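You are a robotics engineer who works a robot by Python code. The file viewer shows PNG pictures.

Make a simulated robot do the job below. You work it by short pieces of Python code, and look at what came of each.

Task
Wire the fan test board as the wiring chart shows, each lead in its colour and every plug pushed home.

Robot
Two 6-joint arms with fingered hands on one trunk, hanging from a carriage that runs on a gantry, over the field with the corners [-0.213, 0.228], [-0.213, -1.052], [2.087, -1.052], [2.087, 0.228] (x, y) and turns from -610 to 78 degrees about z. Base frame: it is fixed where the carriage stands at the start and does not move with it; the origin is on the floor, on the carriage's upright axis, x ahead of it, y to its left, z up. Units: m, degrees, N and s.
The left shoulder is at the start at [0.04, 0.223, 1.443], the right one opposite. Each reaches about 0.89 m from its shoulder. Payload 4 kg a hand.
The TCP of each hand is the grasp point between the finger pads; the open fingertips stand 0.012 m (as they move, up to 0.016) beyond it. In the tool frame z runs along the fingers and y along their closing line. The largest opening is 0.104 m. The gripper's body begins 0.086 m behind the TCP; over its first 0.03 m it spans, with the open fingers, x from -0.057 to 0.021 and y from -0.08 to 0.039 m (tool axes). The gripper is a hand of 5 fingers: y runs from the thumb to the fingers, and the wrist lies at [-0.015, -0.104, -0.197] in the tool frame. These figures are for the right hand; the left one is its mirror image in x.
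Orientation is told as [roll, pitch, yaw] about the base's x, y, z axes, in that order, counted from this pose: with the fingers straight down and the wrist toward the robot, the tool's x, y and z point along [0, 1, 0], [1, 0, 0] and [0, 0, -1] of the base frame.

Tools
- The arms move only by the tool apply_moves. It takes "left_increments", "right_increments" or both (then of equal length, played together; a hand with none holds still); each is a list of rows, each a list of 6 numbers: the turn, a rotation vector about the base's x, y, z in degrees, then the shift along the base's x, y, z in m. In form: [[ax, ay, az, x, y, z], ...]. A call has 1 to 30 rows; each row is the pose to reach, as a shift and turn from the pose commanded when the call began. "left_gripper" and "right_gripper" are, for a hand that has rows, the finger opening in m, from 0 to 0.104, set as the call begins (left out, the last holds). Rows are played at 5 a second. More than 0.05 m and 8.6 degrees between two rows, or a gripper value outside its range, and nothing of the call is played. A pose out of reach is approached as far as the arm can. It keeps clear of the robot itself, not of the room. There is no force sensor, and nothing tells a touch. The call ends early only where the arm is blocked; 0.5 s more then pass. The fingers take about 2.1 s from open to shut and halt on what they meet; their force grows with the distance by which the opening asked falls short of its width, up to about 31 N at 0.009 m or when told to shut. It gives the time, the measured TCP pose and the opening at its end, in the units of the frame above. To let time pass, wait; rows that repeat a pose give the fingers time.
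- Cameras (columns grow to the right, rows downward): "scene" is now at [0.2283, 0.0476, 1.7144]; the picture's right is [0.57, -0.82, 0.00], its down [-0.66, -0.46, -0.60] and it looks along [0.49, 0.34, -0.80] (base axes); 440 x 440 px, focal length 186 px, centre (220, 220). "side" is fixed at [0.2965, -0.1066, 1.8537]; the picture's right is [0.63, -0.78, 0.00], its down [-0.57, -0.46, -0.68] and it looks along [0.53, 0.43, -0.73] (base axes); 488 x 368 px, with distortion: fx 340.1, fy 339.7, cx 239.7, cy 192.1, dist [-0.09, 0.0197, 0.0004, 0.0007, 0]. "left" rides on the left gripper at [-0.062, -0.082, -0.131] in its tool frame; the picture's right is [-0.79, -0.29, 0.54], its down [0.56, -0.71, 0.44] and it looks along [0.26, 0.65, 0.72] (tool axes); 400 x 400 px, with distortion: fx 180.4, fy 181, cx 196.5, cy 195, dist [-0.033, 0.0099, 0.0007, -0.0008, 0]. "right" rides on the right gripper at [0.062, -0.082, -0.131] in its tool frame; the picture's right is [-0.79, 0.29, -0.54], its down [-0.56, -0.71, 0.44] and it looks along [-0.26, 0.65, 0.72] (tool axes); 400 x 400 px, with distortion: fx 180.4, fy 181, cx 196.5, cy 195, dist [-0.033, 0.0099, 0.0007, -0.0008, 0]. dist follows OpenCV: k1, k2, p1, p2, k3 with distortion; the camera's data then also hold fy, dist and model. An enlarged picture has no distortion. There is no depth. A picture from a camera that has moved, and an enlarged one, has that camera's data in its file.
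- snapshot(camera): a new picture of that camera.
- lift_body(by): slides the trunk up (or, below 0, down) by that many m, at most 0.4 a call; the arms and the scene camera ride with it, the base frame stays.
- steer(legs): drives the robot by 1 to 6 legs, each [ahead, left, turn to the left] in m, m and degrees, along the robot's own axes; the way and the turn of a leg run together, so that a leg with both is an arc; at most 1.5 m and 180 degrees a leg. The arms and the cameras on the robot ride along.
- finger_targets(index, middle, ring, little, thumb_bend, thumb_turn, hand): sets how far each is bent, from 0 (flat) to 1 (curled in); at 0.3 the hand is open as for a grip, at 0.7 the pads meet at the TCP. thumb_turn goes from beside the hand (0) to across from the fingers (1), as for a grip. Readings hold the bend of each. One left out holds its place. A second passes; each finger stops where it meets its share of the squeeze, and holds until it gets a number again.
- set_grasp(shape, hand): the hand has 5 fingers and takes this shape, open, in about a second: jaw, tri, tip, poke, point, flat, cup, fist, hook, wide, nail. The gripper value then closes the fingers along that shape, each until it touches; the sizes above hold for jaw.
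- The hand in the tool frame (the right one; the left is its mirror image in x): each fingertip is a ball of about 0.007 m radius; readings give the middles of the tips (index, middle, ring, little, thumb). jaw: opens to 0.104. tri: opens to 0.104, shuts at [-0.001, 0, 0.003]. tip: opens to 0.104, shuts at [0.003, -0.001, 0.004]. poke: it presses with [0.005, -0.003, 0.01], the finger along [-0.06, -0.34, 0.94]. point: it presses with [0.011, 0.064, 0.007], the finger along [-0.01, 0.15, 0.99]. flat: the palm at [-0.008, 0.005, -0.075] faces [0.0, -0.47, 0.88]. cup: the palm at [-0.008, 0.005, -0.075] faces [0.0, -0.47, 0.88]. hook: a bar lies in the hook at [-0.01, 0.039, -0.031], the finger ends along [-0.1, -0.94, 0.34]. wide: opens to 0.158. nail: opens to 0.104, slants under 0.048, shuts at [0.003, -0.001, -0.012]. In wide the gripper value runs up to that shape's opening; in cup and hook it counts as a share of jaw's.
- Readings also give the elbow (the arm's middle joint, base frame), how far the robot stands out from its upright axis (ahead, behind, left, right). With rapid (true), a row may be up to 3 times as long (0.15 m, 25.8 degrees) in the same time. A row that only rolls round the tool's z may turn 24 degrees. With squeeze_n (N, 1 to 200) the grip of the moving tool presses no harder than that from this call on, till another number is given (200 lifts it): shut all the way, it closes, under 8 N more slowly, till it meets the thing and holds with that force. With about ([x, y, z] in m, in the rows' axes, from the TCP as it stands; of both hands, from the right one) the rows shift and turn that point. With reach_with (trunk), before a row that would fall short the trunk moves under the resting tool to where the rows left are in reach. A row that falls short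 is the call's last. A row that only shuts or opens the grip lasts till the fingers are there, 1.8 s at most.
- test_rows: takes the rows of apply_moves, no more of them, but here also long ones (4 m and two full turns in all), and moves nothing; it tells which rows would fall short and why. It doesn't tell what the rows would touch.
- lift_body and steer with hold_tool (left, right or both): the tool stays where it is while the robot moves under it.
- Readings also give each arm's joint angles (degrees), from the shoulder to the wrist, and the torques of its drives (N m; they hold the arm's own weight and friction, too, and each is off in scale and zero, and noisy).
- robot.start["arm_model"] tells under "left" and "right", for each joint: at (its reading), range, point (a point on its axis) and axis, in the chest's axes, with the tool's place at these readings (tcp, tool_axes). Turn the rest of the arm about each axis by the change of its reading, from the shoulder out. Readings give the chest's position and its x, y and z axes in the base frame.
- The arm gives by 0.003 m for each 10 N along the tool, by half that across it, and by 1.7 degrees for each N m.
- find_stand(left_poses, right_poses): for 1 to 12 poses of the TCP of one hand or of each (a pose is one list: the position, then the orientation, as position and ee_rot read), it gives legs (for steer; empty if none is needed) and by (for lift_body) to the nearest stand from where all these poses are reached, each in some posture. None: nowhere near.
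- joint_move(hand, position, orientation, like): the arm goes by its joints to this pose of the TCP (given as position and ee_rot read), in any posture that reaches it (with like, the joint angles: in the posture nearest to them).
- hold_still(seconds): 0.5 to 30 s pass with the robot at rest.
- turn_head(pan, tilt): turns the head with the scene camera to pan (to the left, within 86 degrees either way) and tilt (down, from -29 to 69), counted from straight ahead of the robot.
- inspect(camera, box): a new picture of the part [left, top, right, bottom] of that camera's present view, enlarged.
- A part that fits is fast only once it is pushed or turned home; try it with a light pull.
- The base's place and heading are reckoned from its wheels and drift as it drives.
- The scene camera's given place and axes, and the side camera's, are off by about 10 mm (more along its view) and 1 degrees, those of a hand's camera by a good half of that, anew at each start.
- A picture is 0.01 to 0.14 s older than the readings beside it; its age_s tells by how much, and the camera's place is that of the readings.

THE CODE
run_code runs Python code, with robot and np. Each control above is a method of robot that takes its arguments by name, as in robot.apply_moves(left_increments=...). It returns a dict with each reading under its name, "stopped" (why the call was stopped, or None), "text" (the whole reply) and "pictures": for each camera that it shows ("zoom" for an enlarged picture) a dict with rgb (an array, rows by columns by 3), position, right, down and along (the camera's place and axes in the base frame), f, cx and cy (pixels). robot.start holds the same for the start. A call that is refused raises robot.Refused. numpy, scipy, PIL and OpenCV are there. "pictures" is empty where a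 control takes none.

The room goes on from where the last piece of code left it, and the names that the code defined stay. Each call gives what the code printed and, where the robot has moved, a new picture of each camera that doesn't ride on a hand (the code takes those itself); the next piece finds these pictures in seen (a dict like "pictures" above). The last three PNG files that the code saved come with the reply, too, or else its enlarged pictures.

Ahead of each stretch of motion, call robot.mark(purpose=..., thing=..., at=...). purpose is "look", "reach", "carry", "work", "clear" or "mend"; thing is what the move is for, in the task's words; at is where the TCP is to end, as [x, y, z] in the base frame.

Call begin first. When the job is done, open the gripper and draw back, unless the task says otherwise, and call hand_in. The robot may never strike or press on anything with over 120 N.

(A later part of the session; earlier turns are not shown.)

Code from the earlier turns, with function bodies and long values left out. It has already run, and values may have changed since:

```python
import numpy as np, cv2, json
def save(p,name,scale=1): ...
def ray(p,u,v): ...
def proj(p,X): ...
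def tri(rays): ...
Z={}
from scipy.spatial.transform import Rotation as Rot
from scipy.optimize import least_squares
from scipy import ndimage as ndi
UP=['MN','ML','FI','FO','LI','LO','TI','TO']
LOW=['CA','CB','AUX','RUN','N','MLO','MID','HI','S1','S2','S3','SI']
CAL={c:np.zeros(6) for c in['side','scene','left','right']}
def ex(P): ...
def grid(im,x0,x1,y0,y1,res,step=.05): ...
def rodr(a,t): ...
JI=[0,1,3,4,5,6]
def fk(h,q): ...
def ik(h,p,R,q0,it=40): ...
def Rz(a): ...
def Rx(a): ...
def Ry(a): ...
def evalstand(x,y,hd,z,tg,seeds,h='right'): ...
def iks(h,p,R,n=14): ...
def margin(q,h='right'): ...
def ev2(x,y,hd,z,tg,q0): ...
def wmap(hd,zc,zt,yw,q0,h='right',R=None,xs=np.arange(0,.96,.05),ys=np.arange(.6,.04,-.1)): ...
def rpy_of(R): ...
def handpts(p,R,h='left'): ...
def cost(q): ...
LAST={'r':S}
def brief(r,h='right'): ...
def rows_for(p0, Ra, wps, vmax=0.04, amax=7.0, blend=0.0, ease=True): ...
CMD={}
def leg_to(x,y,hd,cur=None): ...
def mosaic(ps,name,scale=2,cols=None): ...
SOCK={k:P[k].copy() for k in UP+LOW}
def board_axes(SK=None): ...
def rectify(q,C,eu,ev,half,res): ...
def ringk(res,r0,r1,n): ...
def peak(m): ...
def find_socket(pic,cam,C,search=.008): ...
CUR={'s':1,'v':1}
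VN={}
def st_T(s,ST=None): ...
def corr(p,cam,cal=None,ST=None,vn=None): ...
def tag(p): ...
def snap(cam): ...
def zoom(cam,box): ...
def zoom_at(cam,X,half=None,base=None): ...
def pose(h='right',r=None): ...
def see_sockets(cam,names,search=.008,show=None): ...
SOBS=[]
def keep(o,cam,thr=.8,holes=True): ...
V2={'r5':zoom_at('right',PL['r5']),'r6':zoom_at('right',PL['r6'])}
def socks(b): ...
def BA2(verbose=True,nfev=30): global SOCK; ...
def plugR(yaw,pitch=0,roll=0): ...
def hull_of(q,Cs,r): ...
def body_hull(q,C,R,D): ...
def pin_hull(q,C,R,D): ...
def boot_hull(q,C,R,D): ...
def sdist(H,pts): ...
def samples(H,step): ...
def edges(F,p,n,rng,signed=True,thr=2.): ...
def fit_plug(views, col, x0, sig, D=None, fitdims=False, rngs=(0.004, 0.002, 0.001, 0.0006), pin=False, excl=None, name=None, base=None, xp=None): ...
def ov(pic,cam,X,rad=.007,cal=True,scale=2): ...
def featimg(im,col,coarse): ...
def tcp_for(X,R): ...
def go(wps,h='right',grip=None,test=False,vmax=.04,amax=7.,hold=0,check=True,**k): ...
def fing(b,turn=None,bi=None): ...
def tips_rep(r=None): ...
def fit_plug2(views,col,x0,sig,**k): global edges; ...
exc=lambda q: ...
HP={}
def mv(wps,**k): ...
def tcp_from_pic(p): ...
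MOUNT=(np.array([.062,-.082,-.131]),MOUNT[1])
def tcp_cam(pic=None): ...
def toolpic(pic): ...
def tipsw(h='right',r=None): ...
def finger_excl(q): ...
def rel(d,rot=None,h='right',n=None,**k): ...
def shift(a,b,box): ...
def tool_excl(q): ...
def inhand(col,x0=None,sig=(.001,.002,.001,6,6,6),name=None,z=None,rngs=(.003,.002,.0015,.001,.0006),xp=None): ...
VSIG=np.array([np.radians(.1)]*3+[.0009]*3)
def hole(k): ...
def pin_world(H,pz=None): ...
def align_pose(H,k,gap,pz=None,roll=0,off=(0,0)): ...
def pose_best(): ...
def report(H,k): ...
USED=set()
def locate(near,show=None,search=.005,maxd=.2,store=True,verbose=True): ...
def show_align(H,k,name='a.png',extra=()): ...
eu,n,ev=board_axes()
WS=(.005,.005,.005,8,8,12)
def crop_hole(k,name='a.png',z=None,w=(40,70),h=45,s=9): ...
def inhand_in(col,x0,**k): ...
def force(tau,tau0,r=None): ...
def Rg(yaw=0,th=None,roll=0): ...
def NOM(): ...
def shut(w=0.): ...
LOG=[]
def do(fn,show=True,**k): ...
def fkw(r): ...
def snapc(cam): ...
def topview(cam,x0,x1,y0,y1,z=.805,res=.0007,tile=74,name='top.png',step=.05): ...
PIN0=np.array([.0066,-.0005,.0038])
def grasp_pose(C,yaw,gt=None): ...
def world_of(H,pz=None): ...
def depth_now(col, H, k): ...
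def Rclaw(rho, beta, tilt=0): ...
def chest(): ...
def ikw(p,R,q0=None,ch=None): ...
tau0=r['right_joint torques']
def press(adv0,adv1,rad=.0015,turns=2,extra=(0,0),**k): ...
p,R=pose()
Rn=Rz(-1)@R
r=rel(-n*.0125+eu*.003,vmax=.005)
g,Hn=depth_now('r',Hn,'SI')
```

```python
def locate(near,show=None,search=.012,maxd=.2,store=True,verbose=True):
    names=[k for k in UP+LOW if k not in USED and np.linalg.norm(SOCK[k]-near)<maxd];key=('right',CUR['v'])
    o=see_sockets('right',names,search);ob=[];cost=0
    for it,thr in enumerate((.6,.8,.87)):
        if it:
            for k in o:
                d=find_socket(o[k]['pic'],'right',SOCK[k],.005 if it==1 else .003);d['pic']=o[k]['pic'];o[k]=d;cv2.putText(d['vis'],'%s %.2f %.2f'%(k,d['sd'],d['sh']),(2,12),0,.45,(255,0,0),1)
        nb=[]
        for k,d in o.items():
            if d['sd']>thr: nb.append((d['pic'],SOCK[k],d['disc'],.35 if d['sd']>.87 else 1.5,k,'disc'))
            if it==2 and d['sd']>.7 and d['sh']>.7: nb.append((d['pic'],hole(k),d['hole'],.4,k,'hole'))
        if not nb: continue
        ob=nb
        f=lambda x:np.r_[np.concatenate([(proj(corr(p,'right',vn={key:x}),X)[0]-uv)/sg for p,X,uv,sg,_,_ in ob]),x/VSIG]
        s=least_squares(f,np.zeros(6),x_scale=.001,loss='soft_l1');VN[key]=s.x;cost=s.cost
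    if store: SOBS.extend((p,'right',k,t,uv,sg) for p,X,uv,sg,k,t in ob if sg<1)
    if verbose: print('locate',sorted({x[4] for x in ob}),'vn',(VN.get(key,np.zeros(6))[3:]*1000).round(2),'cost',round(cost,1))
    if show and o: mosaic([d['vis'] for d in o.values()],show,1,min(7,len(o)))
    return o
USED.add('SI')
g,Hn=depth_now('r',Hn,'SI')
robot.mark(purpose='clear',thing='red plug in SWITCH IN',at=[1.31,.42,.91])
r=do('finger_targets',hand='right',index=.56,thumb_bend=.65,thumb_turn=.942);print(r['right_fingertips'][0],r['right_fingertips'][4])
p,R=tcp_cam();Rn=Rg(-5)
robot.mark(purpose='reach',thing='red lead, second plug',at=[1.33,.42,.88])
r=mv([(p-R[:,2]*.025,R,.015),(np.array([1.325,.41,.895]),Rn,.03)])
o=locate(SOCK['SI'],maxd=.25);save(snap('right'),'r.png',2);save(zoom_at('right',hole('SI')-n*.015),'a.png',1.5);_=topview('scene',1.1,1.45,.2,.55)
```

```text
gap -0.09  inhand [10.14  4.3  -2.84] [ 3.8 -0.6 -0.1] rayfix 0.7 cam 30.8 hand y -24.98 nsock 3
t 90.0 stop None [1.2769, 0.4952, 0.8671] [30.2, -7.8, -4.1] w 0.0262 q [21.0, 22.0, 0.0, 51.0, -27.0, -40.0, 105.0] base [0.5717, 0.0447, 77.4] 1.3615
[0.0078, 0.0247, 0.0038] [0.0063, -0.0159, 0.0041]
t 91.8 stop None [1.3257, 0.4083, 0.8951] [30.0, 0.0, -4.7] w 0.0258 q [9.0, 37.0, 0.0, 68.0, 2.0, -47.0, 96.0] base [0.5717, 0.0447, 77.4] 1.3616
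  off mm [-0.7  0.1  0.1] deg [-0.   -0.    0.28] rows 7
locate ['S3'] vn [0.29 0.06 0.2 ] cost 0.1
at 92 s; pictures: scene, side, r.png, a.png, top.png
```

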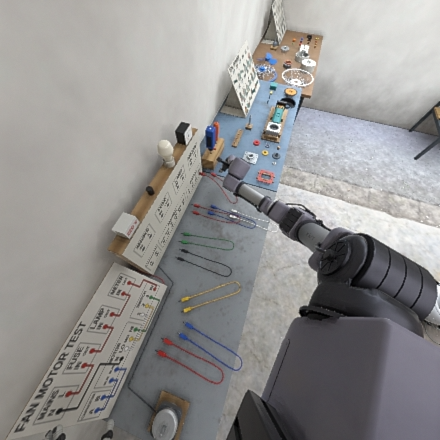

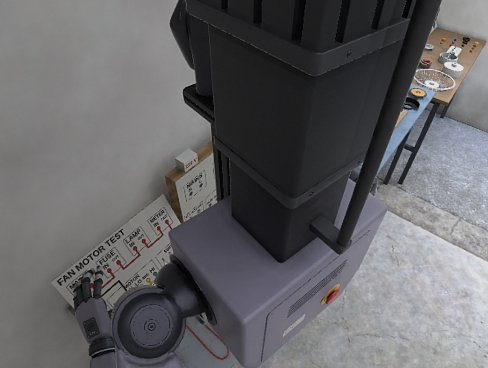

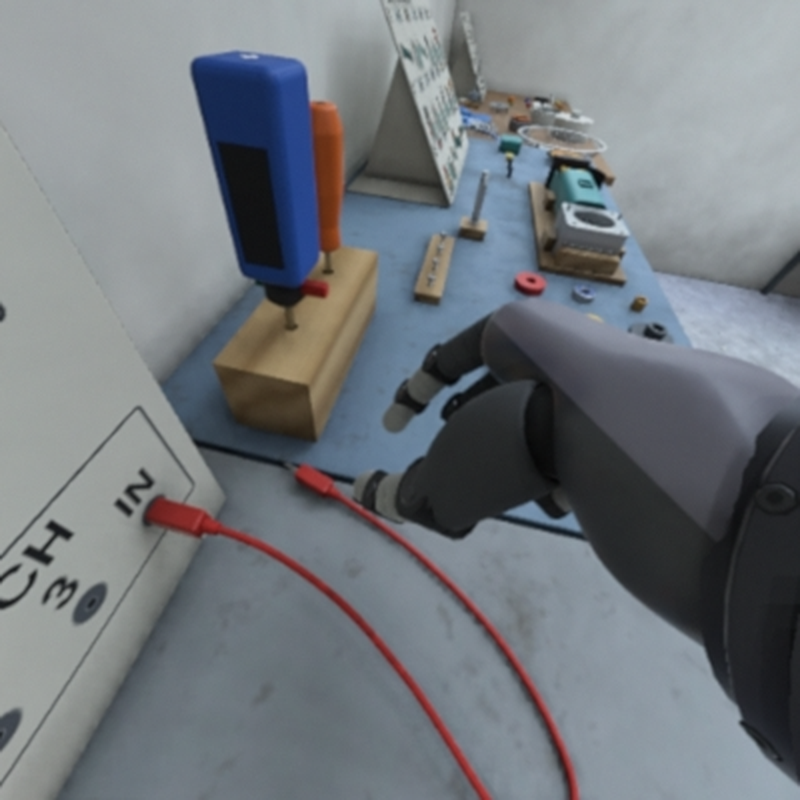

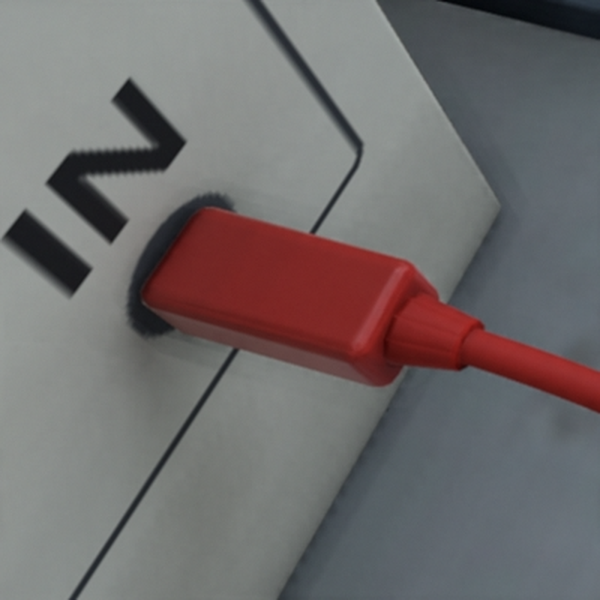

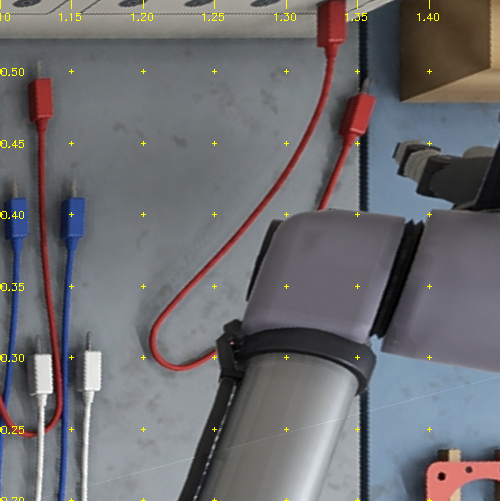

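```python
ZP=.8065
def exc_now(q):
    return finger_excl(q) if np.linalg.norm(q['position']-HP['pose'][0])<.3 else []
def see_plug(col,C0,yaw0,cam='right',name='a.png',rngs=(.008,.005,.003,.002,.001,.0006),zs=.002,ts=1.5,pin=False):
    z=zoom_at(cam,np.array(C0));HP['pose']=tcp_cam(z) if cam=='right' else tcp_cam()
    F=fit_plug2([(z,cam)],col,np.r_[C0[:2],ZP,yaw0,0,0],[.02,.02,zs,20,ts,ts],pin=pin,excl=exc_now if cam=='right' else None,rngs=rngs,name=name);F['z']=z
    print('plug',F['x'][:3].round(4),F['x'][3:].round(1),F['rr'],'sd',(F['sd'][:3]*1000).round(2));return F
def reach_info(p,R,ch=None):
    q,e=ikw(p,R,ch=ch);return q.round().tolist(),round(e,4),round(margin(q))
F=see_plug('r',[1.348,.470,ZP],-18)
GT=np.array([.001,.005,-.0042])
pg,Rn=grasp_pose(F['C'],F['x'][3]);c,hd=chest()
for d in([0,0,0],[0,0,-.04],[0,0,-.07],[.05,0,0]): print(d,reach_info(pg,Rn,(c+d,hd)),reach_info(tcp_for(SOCK['TO']-n*.02,Rg(-4)),Rg(-4),(c+d,hd)),reach_info(tcp_for(SOCK['MLO']-n*.02,Rg(-4)),Rg(-4),(c+d,hd)))
```

```text
plug [1.3494 0.469  0.8059] [-17.8  -0.6   0.6] [(87, 0, 0.022)] sd [0.4  0.25 0.85]
[0, 0, 0] ([37.0, 25.0, 15.0, -27.0, -27.0, 116.0], np.float64(0.0758), 0) ([21.0, 31.0, 78.0, -3.0, -67.0, 89.0], np.float64(0.0), 48) ([5.0, -5.0, 84.0, -43.0, -61.0, 103.0], np.float64(0.0), 18)
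[0, 0, -0.04] ([32.0, 27.0, 30.0, -22.0, -37.0, 111.0], np.float64(0.0), 15) ([23.0, 33.0, 83.0, -0.0, -73.0, 88.0], np.float64(0.0001), 42) ([6.0, -5.0, 91.0, -41.0, -67.0, 97.0], np.float64(0.0), 18)
[0, 0, -0.07] ([28.0, 28.0, 43.0, -16.0, -45.0, 106.0], np.float64(0.0), 28) ([25.0, 34.0, 86.0, 1.0, -77.0, 87.0], np.float64(0.0), 38) ([7.0, -6.0, 96.0, -40.0, -71.0, 93.0], np.float64(0.0), 17)
[0.05, 0, 0] ([26.0, 23.0, 34.0, -28.0, -38.0, 119.0], np.float64(0.0), 19) ([18.0, 26.0, 87.0, -7.0, -72.0, 91.0], np.float64(0.0001), 43) ([3.0, -12.0, 85.0, -50.0, -60.0, 104.0], np.float64(0.0), 11)
at 92 s; pictures: a.png
```

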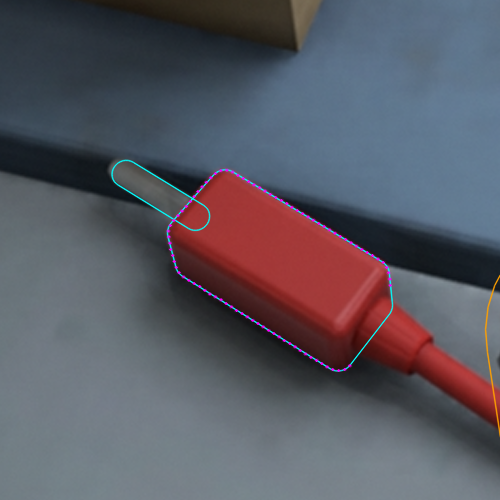

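```python
Xb=np.array([1.382,.482,.801]);za=zoom_at('right',Xb);zb=zoom_at('scene',Xb)
A=ov(za,'right',[Xb],rad=.002);B=ov(zb,'scene',[Xb],rad=.002);C_=ov(Z['side2'],'side',[Xb],rad=.002);mosaic([A,B,C_[:,400:]],'a.png',.8)
```

```text
at 92 s; pictures: none, as the robot has not moved
```

```python
mosaic([A,B,C_[:,400:]],'blk.png',.8);import os;print(os.getcwd(),[(f,os.path.getsize(f)) for f in('a.png','blk.png')])
```

```text
/workdir/runs/start0 [('a.png', 1302222), ('blk.png', 1302222)]
at 92 s; pictures: none, as the robot has not moved
```

```python
mosaic([A,B],'a.png',1);print(za['f'],zb['f'])
```

```text
1085.7 1121.0
at 92 s; pictures: a.png
```

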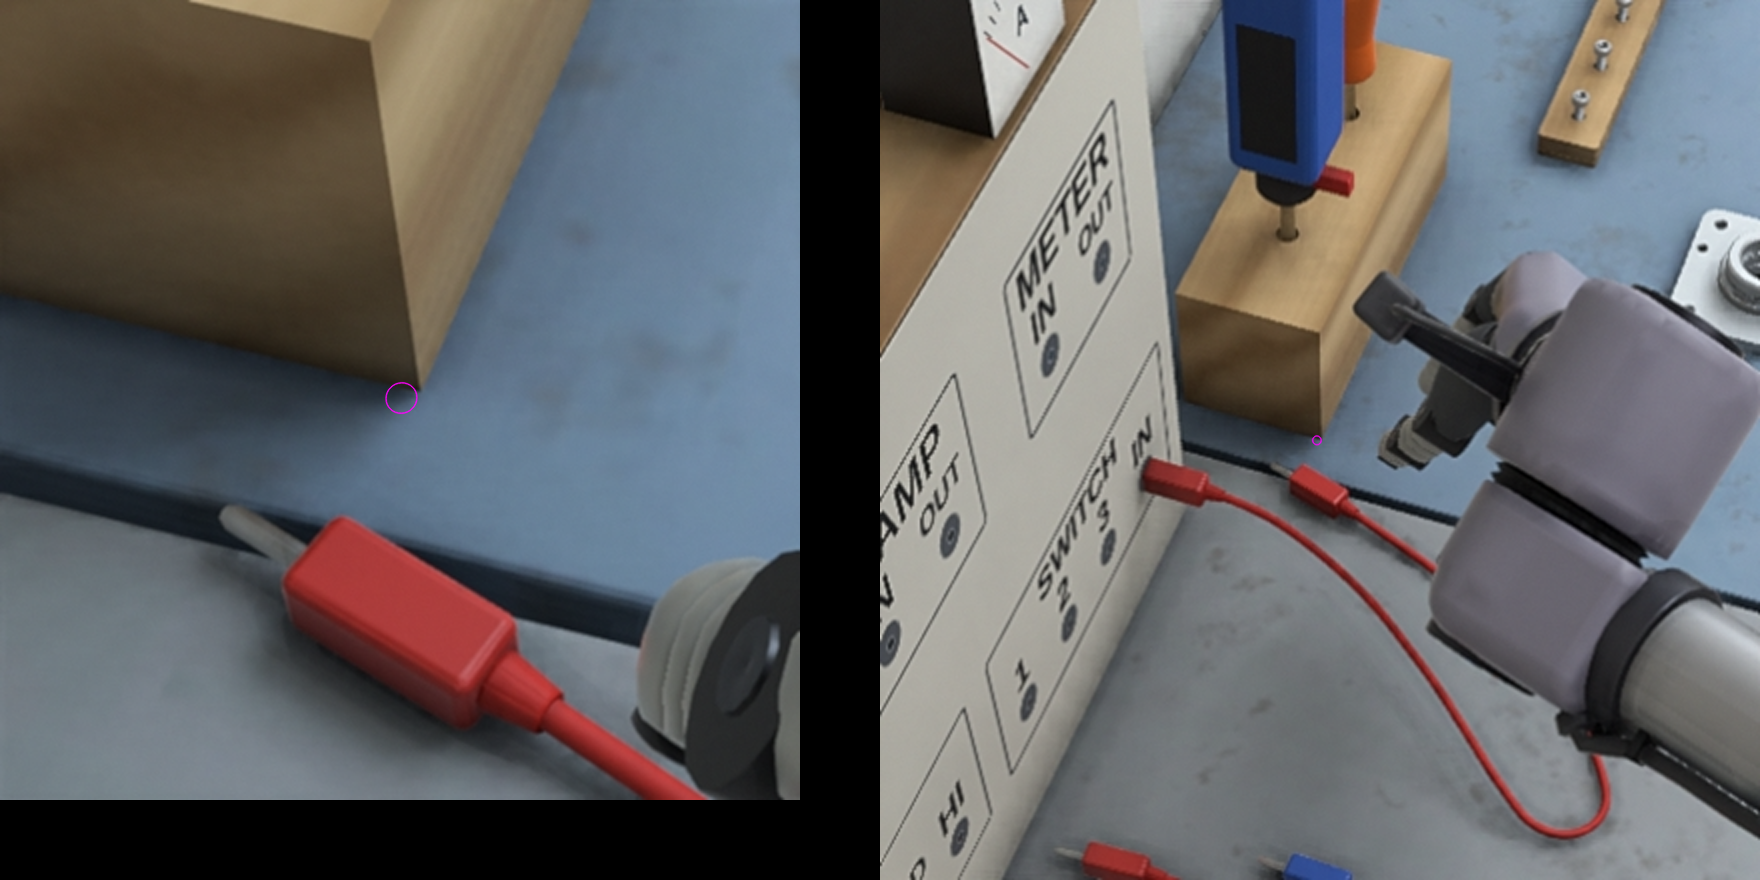

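```python
X,res=tri([ray(corr(za,'right'),210,195),ray(corr(zb,'scene'),220.5,217.5),ray(corr(Z['side2'],'side'),438.5,123),ray(corr(Z['scene2'],'scene'),364.5,178.5)]);print(X,res)
assert abs(X[2]-.801)<.004
robot.mark(purpose='reach',thing='red lead, second plug',at=pg.round(3).tolist())
r=do('lift_body',by=-.05)
r=fing(.6,.942)
o=locate(SOCK['SI'],maxd=.25);F=see_plug('r',F['C'],F['x'][3])
```

```text
[1.38049372 0.47867255 0.8070681 ] [0.00042221422309825045, 0.0006703453495497237, 0.0009418620310215038, 0.0007325686648614867]
Traceback (most recent call last):
  File "code77", line 3, in <module>
    assert abs(X[2]-.801)<.004
           ^^^^^^^^^^^^^^^^^^^
AssertionError
at 92 s; pictures: none, as the robot has not moved
```

```python
rows=[]
for pic,cam,ys in[(za,'right',(.495,.505,.445)),(zb,'scene',(.5,.51,.45,.44)),(V2['r6'],'right',(.39,.40,.38)),(Z['side2'],'side',(.45,.47,.49))]:
    q=corr(pic,cam);g=np.asarray(pic['rgb']).astype(float).mean(2);xs=np.arange(1.335,1.38,.0001);pr=[]
    for y in ys:
        uv=proj(q,np.stack([xs,np.full_like(xs,y),np.full_like(xs,.8005)],1))-.5;v=ndi.map_coordinates(g,[uv[:,1],uv[:,0]],order=1,mode='nearest')
        d=ndi.gaussian_filter1d(v,5,order=1);a,b=xs[d.argmin()],xs[d.argmax()];pr.append((a,b))
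    a,b=np.median(pr,0);t=(b-q['position'][0])/(q['position'][2]-.8005);rows.append((t,b-a));print(cam,np.round(pr,4).tolist(),round(t,2),round((b-a)*1000,2))
rows=np.array(rows);print('step,gap mm',np.polyfit(rows[:,0],rows[:,1],1)*1000)
```

```text
right [[1.3558, 1.3578], [1.3557, 1.3614], [1.3559, 1.3618]] 0.5 5.6
scene [[1.3551, 1.3604], [1.3545, 1.3605], [1.3551, 1.3607], [1.3551, 1.3608]] 0.82 5.5
right [[1.3564, 1.3623], [1.3563, 1.3623], [1.3564, 1.3623]] 0.67 5.9
side [[1.3559, 1.3625], [1.3561, 1.3614], [1.3556, 1.3617]] 1.01 5.8
step,gap mm [0.14639415 5.59051155]
at 92 s; pictures: none, as the robot has not moved
```

```python
robot.mark(purpose='reach',thing='red lead, second plug',at=pg.round(3).tolist())
r=do('lift_body',by=-.05)
r=fing(.6,.942)
o=locate(SOCK['SI'],maxd=.25);F=see_plug('r',F['C'],F['x'][3],name=None)
def descend(F,col,via=.022,gt=None,pre=()):
    pg,Rn=grasp_pose(F['C'],F['x'][3],gt)
    r=mv(list(pre)+[(pg-Rn[:,2]*via,Rn,.03),(pg,Rn,.012)])
    H=inhand(col,x0=np.r_[GT+[0,0,-.0006],0,0,0],sig=(.006,.006,.003,15,1,1),rngs=(.005,.003,.002,.001,.0006),name='a.png');return H
H0=descend(F,'r')
```

```text
t 93.0 stop None [1.3267, 0.4075, 0.8456] [29.9, 0.0, -4.6] w 0.0258 q [9.0, 37.0, 0.0, 68.0, 2.0, -46.0, 96.0] base [0.5717, 0.0447, 77.4] 1.312
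t 93.9 w 0.0269 [0.6, 1.0, 1.0, 1.0, 0.61, 0.96] [0.0072, 0.0199, 0.0045] [0.0072, -0.0221, 0.004] [1.3256, 0.4066, 0.8455]
locate [] vn [0. 0. 0.] cost 0
plug [1.3509 0.4684 0.8065] [-17.7  -0.4   0.5] [(87, 0, 0.025)] sd [0.41 0.25 0.7 ]
t 95.6 stop None [1.346, 0.452, 0.8106] [29.6, -0.1, -17.9] w 0.0268 q [30.0, 27.0, 0.0, 36.0, -19.0, -40.0, 109.0] base [0.5717, 0.0447, 77.4] 1.312
  off mm [-2.  -2.7 -0. ] deg [-0.41  0.03 -0.18] rows 6
inhand [ 1.06  5.78 -4.48] [ 0.6  0.6 -0.2] sd [0.25 0.11 0.44] [0.4 0.7 0.8] [(90, 42, 0.032)] tip [ 0.77 33.08 -4.21]
at 96 s; pictures: scene, side, a.png
```

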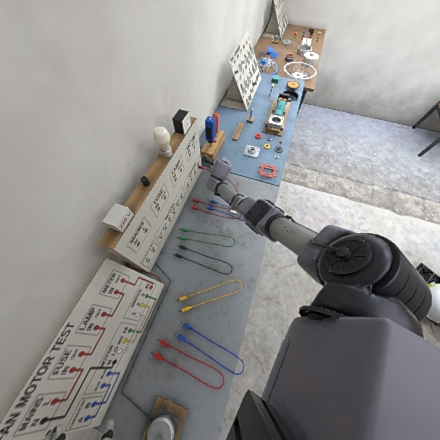

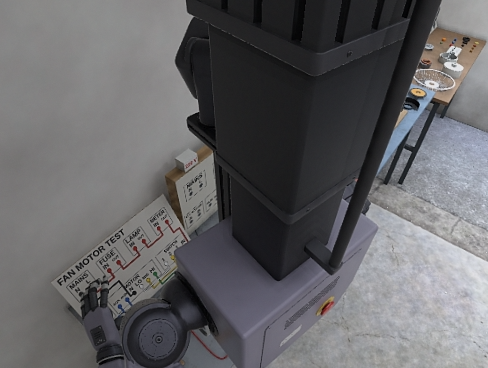

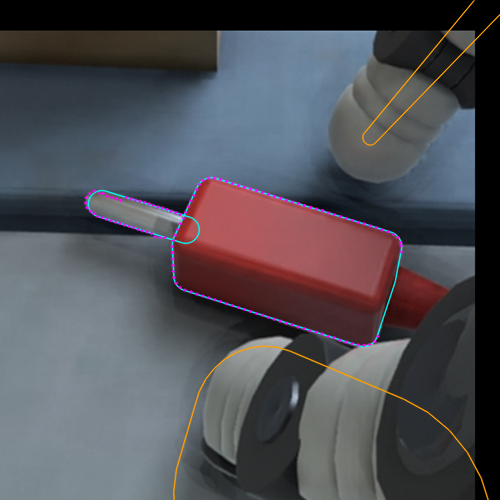

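```python
def tool_excl(q):
    T=np.array(LAST['r']['right_fingertips'])
    return [hull_of(q,np.array([T[4],T[4]+[0,-.011,-.012],T[4]+[0,-.019,-.03]]),np.array([.0092,.0122,.014])),hull_of(q,np.array([T[0],T[0]+[0,.002,-.003]]),np.array([.0072,.0072])) if LAST['r']['right_gripper_width']<.012 else hull_of(q,np.array([T[0]]),.002)]
def close(col,H0):
    r=fing(.76,.942);T=np.array(r['right_fingertips']);x0=H0['x'].copy();x0[0]=(T[0,1]+T[4,1])/2+.002
    return inhand(col,x0=x0,sig=WS,rngs=(.004,.003,.002,.001,.0006))
def carry(col,H,k,via=(),lift=.025,gap=.008,roll=0):
    p,R=tcp_cam();pa,Ra=align_pose(H,k,gap,roll=0)
    pa,Ra=level_pose(H,k,gap,roll)
    robot.mark(purpose='carry',thing='%s lead, plug to %s'%(CN[col],SN[k]),at=pa.round(3).tolist())
    r=mv([(p+[0,0,lift],R,.015)]+[(np.array(v[0]),v[1] if len(v)>1 else Ra,.04) for v in via]+[(pa-n*.012,Ra,.035),(pa,Ra,.012)])
    o=locate(SOCK[k]);H2=inhand(col,x0=H['x'],sig=WS,rngs=(.004,.003,.002,.001,.0006));d=report(H2,k);H2['tau0']=r['right_joint torques'];return H2
def level_pose(H,k,gap,roll=0,off=(0,0)):
    eu,n,ev=board_axes();R=Rg(0,roll=roll);ax=R@H['R'][:,1];v=np.cross(ax,n);Rn=Rot.from_rotvec(v/max(np.linalg.norm(v),1e-9)*np.arcsin(np.linalg.norm(v))).as_matrix()@R
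    return hole(k)-n*gap+off[0]*eu+off[1]*ev-Rn@H['tip'],Rn
CN=dict(r='red',b='blue',g='green',y='yellow',w='white',k='black')
SN=dict(MN='MAINS N',ML='MAINS L',FI='FUSE IN',FO='FUSE OUT',LI='LAMP IN',LO='LAMP OUT',TI='METER IN',TO='METER OUT',CA='CAPACITOR A',CB='CAPACITOR B',AUX='MOTOR AUX',RUN='MOTOR RUN',N='MOTOR N',MLO='MOTOR LO',MID='MOTOR MID',HI='MOTOR HI',S1='SWITCH 1',S2='SWITCH 2',S3='SWITCH 3',SI='SWITCH IN')
H1=close('r',H0)
H2=carry('r',H1,'TO',via=[([1.33,.43,.90],)]);mosaic([H1['vis'][0],H2['vis'][0]],'a.png',1.3);save(snap('right'),'r.png',2)
```

```text
t 96.7 w 0.0056 [0.63, 1.0, 1.0, 1.0, 0.73, 0.98] [0.0066, 0.0173, 0.0027] [0.0075, -0.0034, 0.0021] [1.346, 0.4521, 0.8106]
inhand [ 8.8   5.95 -4.6 ] [5.8 0.5 2.3] sd [0.43 0.18 0.69] [0.7 1.  2.5] [(47, 43, 0.04)] tip [ 6.06 33.12 -4.36]
t 99.3 stop None [1.2619, 0.4756, 1.0018] [29.4, 0.0, -5.8] w 0.0052 q [19.0, 35.0, 0.0, 90.0, 1.0, -78.0, 91.0] base [0.5717, 0.0447, 77.4] 1.3119
  off mm [-0.1  0.1 -2.3] deg [-0.08  0.03 -0.16] rows 10
locate ['S1', 'S2', 'S3', 'TI', 'TO'] vn [-1.07  0.75 -0.21] cost 2.8
inhand [ 8.57  5.13 -4.84] [11.5  2.6  0.9] sd [0.39 0.15 0.63] [0.7 1.1 2.4] [(49, 45, 0.042)] tip [ 3.11 31.87 -3.62]
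tip-hole mm [-2.63 -8.18  0.45] axis yaw,pitch [5.7 2.1]
at 100 s; pictures: scene, side, a.png, r.png
```

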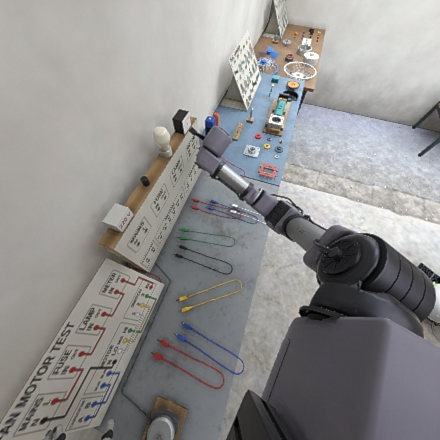

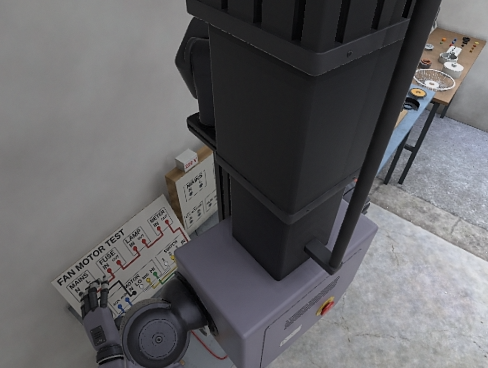

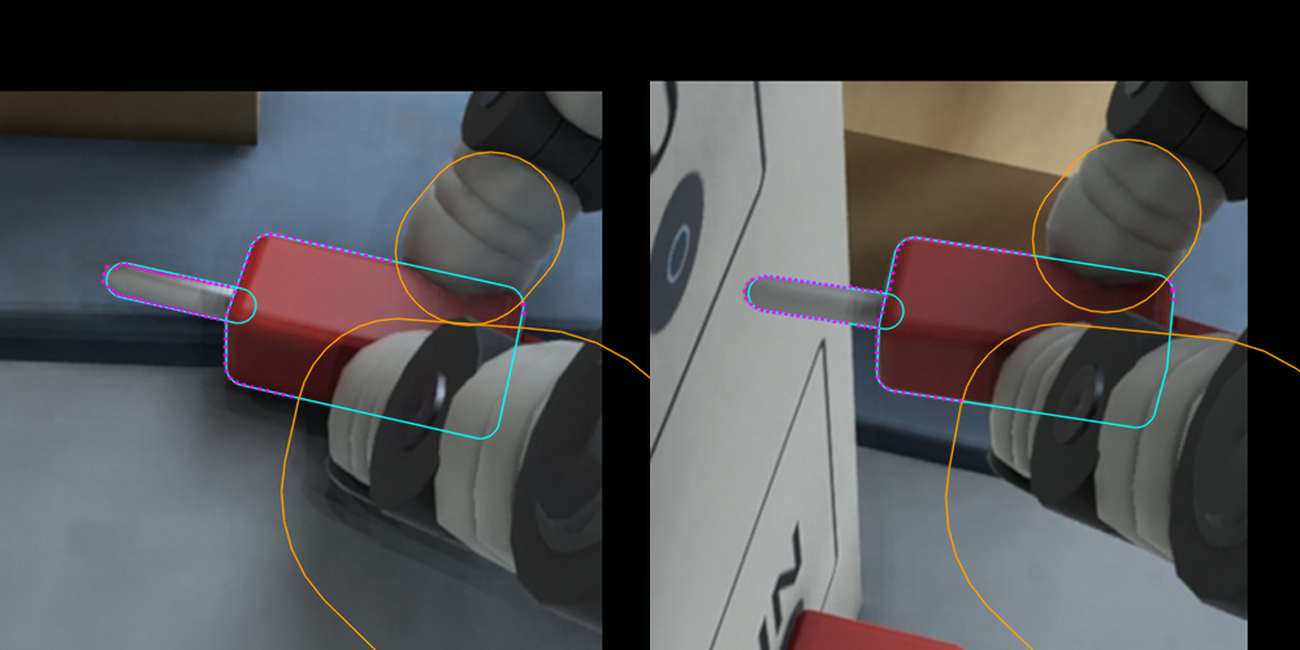

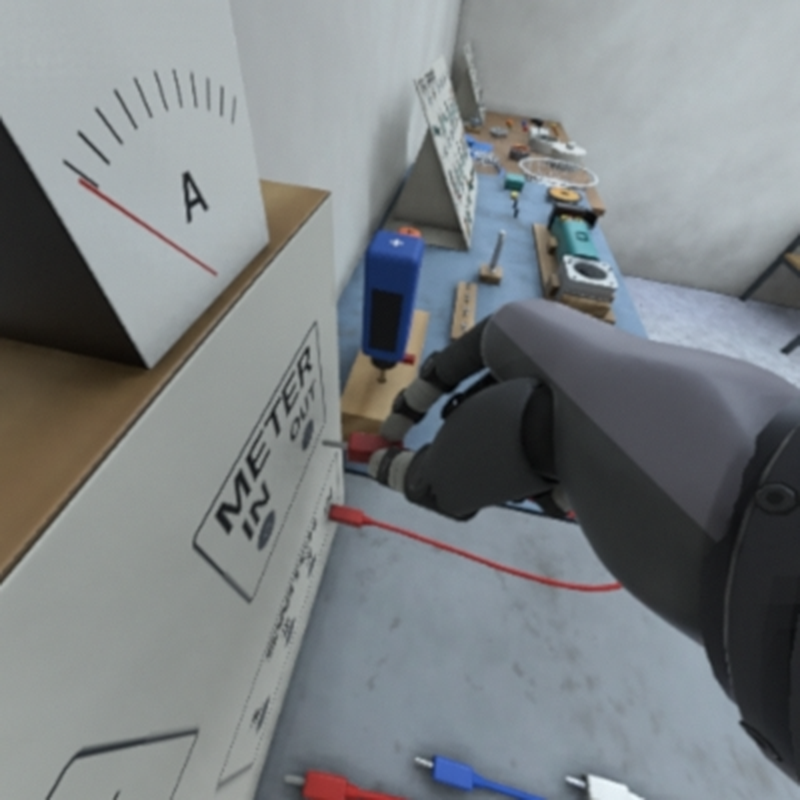

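```python
print(LAST['r']['right_fingertips'][0],LAST['r']['right_fingertips'][4],LAST['r']['right_bend'])
r=do('finger_targets',hand='right',thumb_turn=.925);print(r['right_bend'],r['right_fingertips'][0],r['right_fingertips'][4])
o=locate(SOCK['TO']);x0=H2['x'].copy();x0[3]=3;H3=inhand('r',x0=x0,sig=WS,rngs=(.004,.003,.002,.001,.0006),name='a.png');d=report(H3,'TO')
```

```text
[0.007, 0.018, 0.0039] [0.0054, -0.0037, 0.0019] [0.62, 1.0, 1.0, 1.0, 0.72, 1.0]
t 101.4 stop None [1.2619, 0.4756, 1.0017] [29.4, 0.0, -5.8] w 0.0062 q [19.0, 35.0, 0.0, 90.0, 1.0, -78.0, 91.0] base [0.5717, 0.0447, 77.4] 1.3119
[0.61, 1.0, 1.0, 1.0, 0.72, 0.95] [0.0075, 0.0189, 0.004] [0.0102, -0.0004, -0.0002]
locate ['S1', 'S2', 'S3', 'TI', 'TO'] vn [-1.05  0.81 -0.42] cost 2.9
inhand [ 7.79  5.47 -1.04] [12.5  7.9 -3. ] sd [1.02 0.46 1.67] [0.9 1.4 3.3] [(42, 48, 0.038)] tip [ 1.95 31.89  2.71]
tip-hole mm [-3.9  -8.01  6.94] axis yaw,pitch [6.7 7.5]
at 104 s; pictures: scene, side, a.png
```

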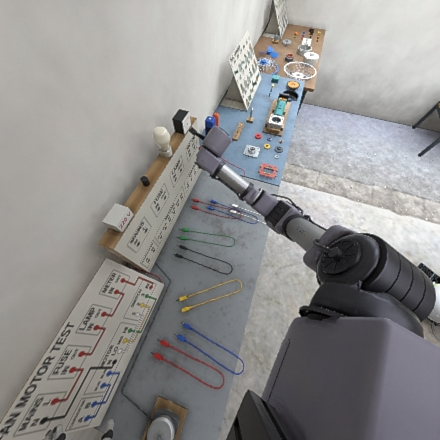

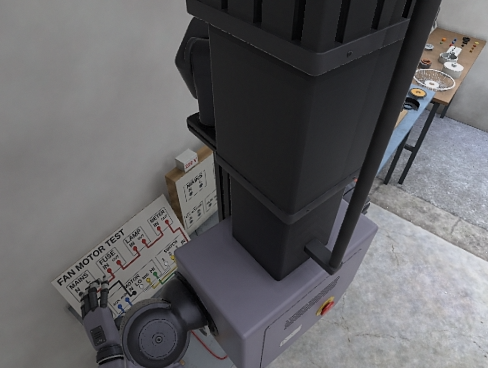

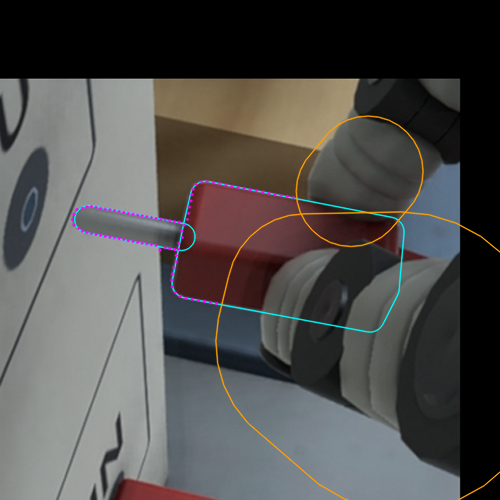

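```python
import inspect as _ins, time
print(LAST['r'].keys())
o=locate(SOCK['TO'],store=False)
H4=inhand('r',x0=H2['x'],sig=(.002,.002,.002,4,4,8),rngs=(.002,.0015,.001,.0006))
report(H4,'TO')
s=snap('right')
mosaic([H4['vis'][0],cv2.resize(np.asarray(H4['z']['rgb']),(500,500)),cv2.resize(np.asarray(H2['z']['rgb']),(500,500))],'a.png',1)
save(s,'b.png',2)
cr=crop_hole('TO')
```

```text
dict_keys(['stopped', 'text', 'time', 'left_position', 'left_ee_rot', 'left_gripper_width', 'left_shape', 'left_bend', 'left_fingertips', 'left_joint angles', 'left_joint torques', 'left_elbow', 'right_position', 'right_ee_rot', 'right_gripper_width', 'right_shape', 'right_bend', 'right_fingertips', 'right_joint angles', 'right_joint torques', 'right_elbow', 'trunk travel left (down, up)', 'robot x, y, heading', 'stands out', 'chest position', 'chest axes', 'head pan, tilt', 'pictures'])
locate ['S1', 'S2', 'S3', 'TI', 'TO'] vn [-1.09  0.75 -0.33] cost 1.8
inhand [ 8.95  5.98 -2.93] [12.2  7.3  0.8] sd [0.59 0.31 0.96] [1.  1.5 3.1] [(42, 48, 0.025)] tip [ 3.23 32.46  0.52]
tip-hole mm [-2.51 -7.57  4.69] axis yaw,pitch [6.4 6.8]
at 104 s; pictures: b.png, a.png
```

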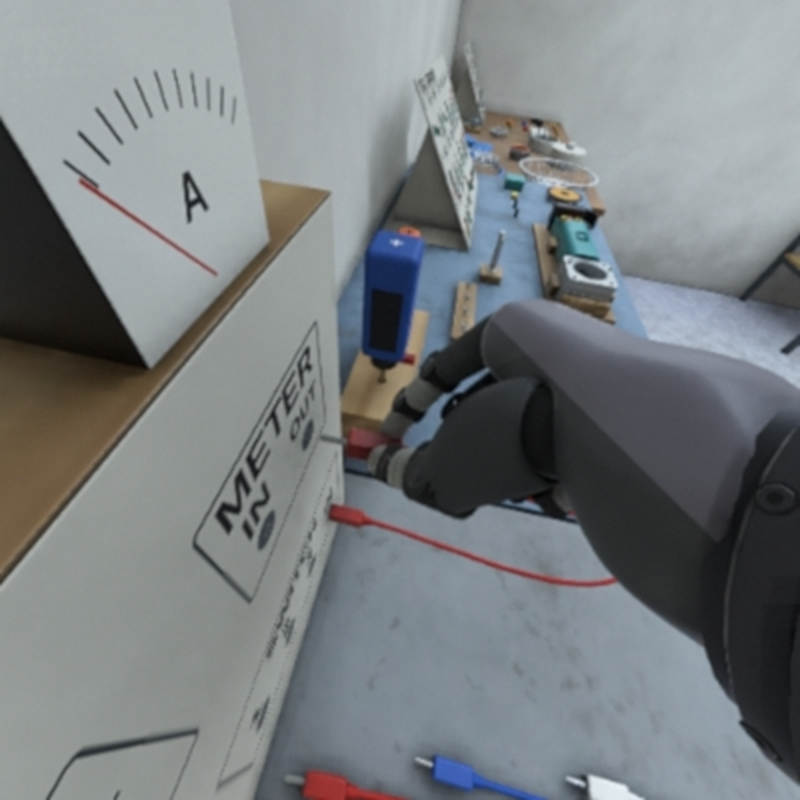

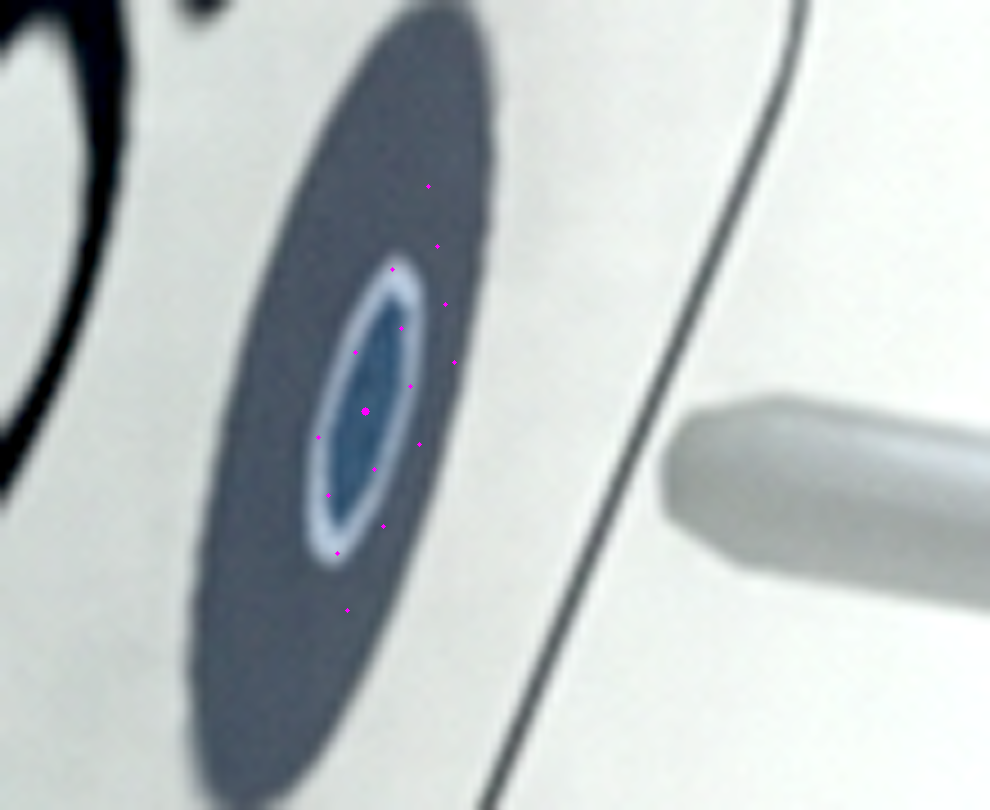

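```python
mosaic([H4['vis'][0],H2['vis'][0],cv2.resize(np.asarray(H4['z']['rgb']),(500,500),interpolation=cv2.INTER_CUBIC),cv2.resize(np.asarray(H2['z']['rgb']),(500,500),interpolation=cv2.INTER_CUBIC)],'c.png',1.6,2)
for l in LOG[-4:]: print(l[0],{k:v for k,v in l[1].items() if 'incr' not in k},l[2]['time'],l[2]['right_bend'],l[2]['right_fingertips'][0],l[2]['right_fingertips'][4])
r=robot.snapshot(camera='right');print([k for k in r.keys()]); print(r['text'][:1500])
```

```text
apply_moves {} 95.6 [0.6, 1.0, 1.0, 1.0, 0.61, 0.96] [0.0072, 0.0199, 0.0045] [0.0072, -0.0221, 0.004]
finger_targets {'hand': 'right', 'index': 0.76, 'thumb_bend': 0.76, 'thumb_turn': 0.942} 96.7 [0.63, 1.0, 1.0, 1.0, 0.73, 0.98] [0.0066, 0.0173, 0.0027] [0.0075, -0.0034, 0.0021]
apply_moves {} 99.3 [0.62, 1.0, 1.0, 1.0, 0.72, 1.0] [0.007, 0.018, 0.0039] [0.0054, -0.0037, 0.0019]
finger_targets {'hand': 'right', 'thumb_turn': 0.925} 101.4 [0.61, 1.0, 1.0, 1.0, 0.72, 0.95] [0.0075, 0.0189, 0.004] [0.0102, -0.0004, -0.0002]
['stopped', 'text', 'taken', 'pictures']
taken
at 104 s; pictures: c.png
```

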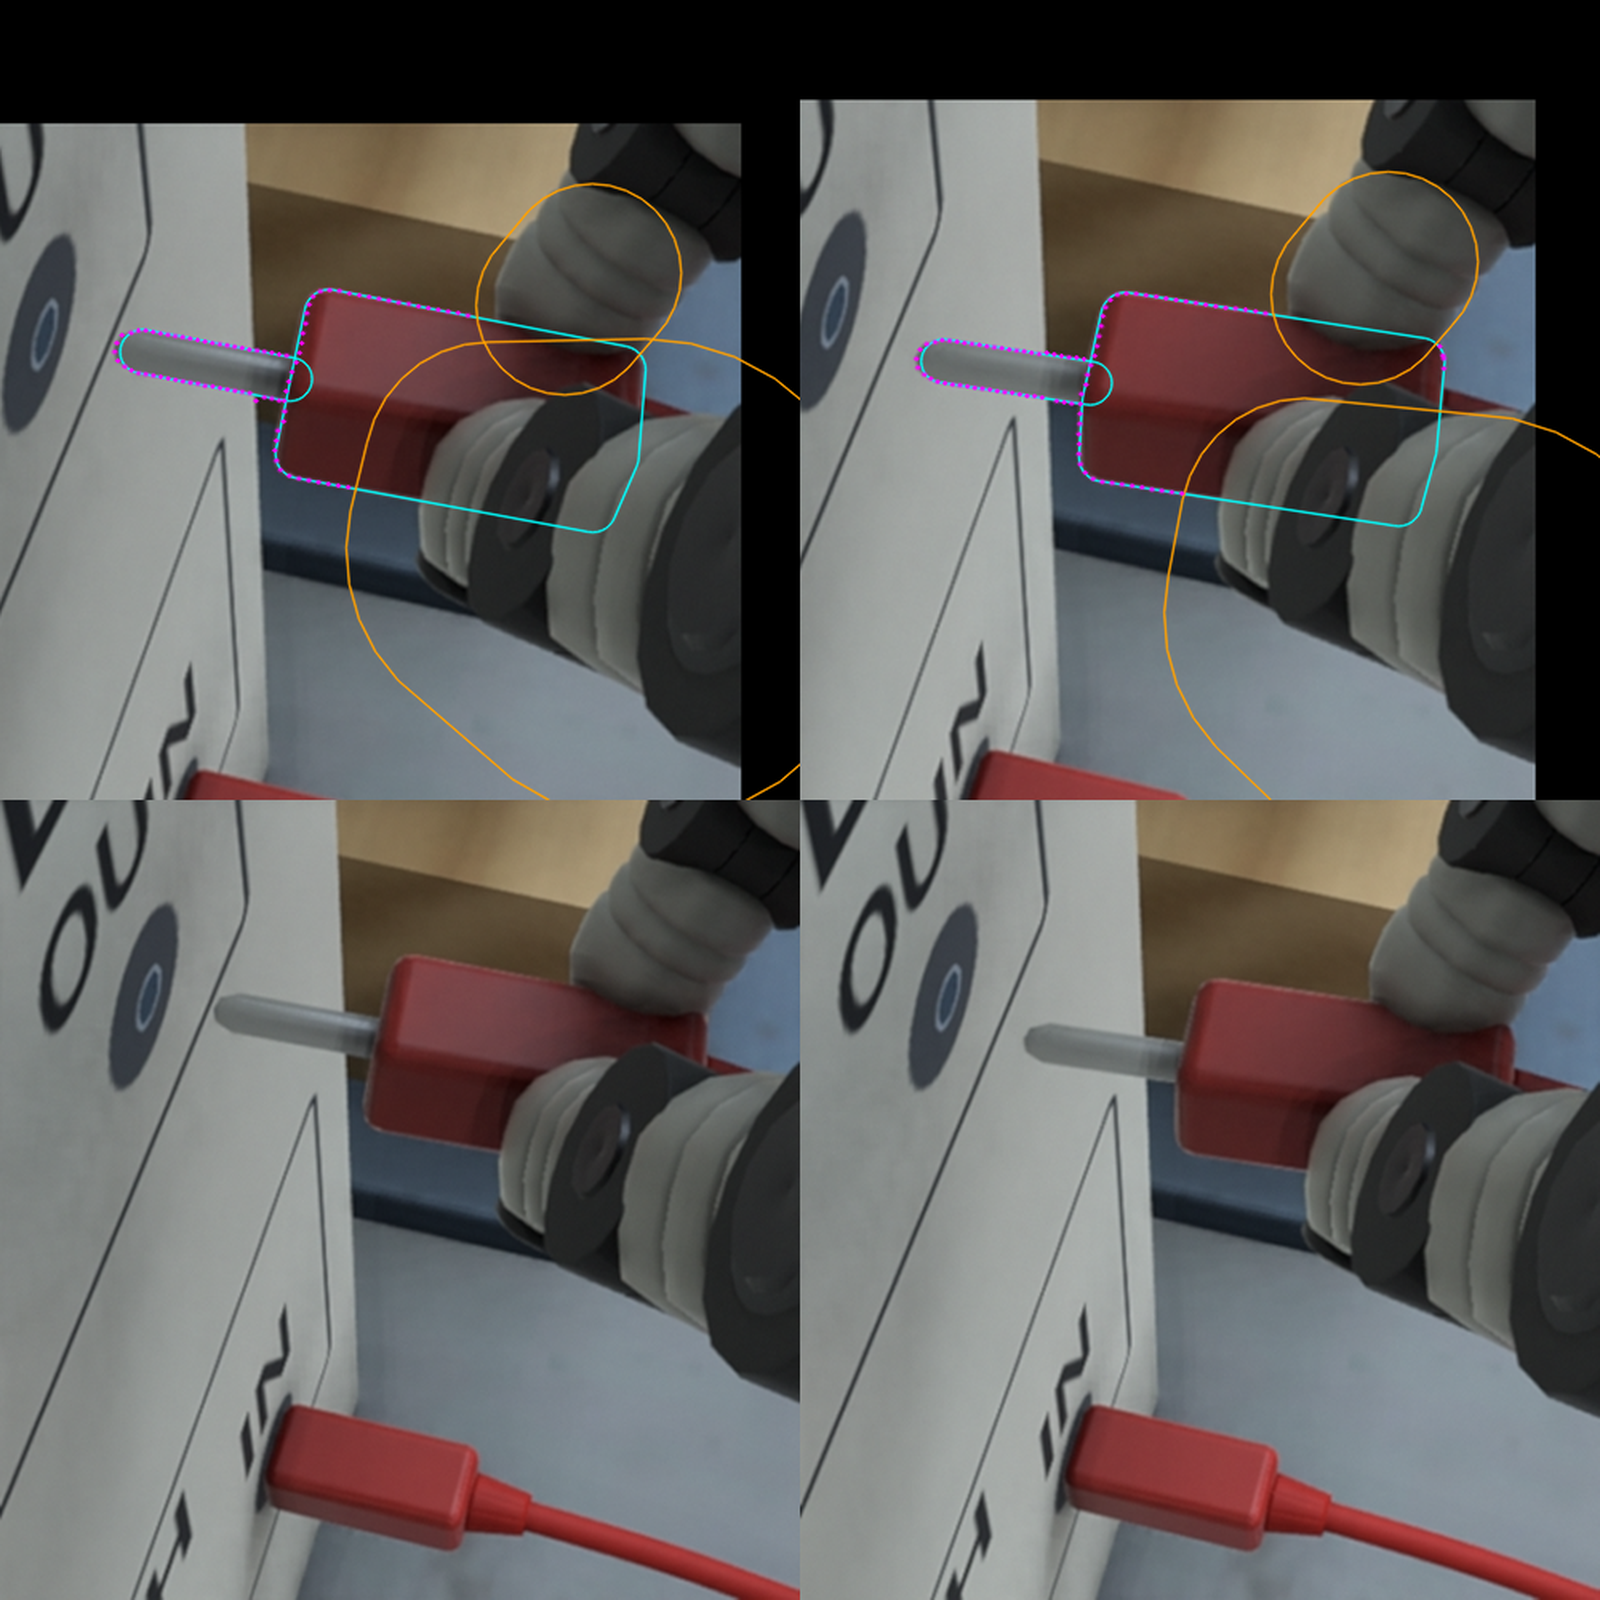

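```python
tip,ax,_=pin_world(H4)
sl=snap('left');ss=snap('scene');zs=zoom_at('scene',tip)
print(corr(sl,'left')['position'],corr(sl,'left')['along'],corr(ss,'scene')['position'],pose('left'))
print(LAST['r']['left_ee_rot'],LAST['r']['left_joint angles'],LAST['r']['left_elbow'],LAST['r']['left_shape'],CAL['left'])
mosaic([sl,ss,zs],'a.png',1.5)
print(JI, MOUNT,VSIG)
```

```text
[0.35572768 0.25080457 1.02578503] [0.26143413 0.95990207 0.10119392] [0.68786577 0.22001253 1.5729649 ] (array([0.39421648, 0.41039843, 1.0177    ]), array([[-0.77007823,  0.0042292 ,  0.63793545],
       [ 0.52061092,  0.58210761,  0.62459187],
       [-0.36870555,  0.81310076, -0.45047016]]))
[-39.3, -54.4, 89.6] [-53.4, 26.8, 0.0, 135.2, 17.4, 18.4, 20.4] [0.1644, -0.0569, 1.1053] jaw [-0.00688737  0.00021029  0.00265299 -0.00145765  0.00783662 -0.0012995 ]
[0, 1, 3, 4, 5, 6] (array([ 0.062, -0.082, -0.131]), array([[-0.78831133, -0.55806681, -0.25908818],
       [ 0.2869453 , -0.70595324,  0.64752793],
       [-0.54426798,  0.43610947,  0.71664558]])) [0.00174533 0.00174533 0.00174533 0.0009     0.0009     0.0009    ]
at 104 s; pictures: a.png
```

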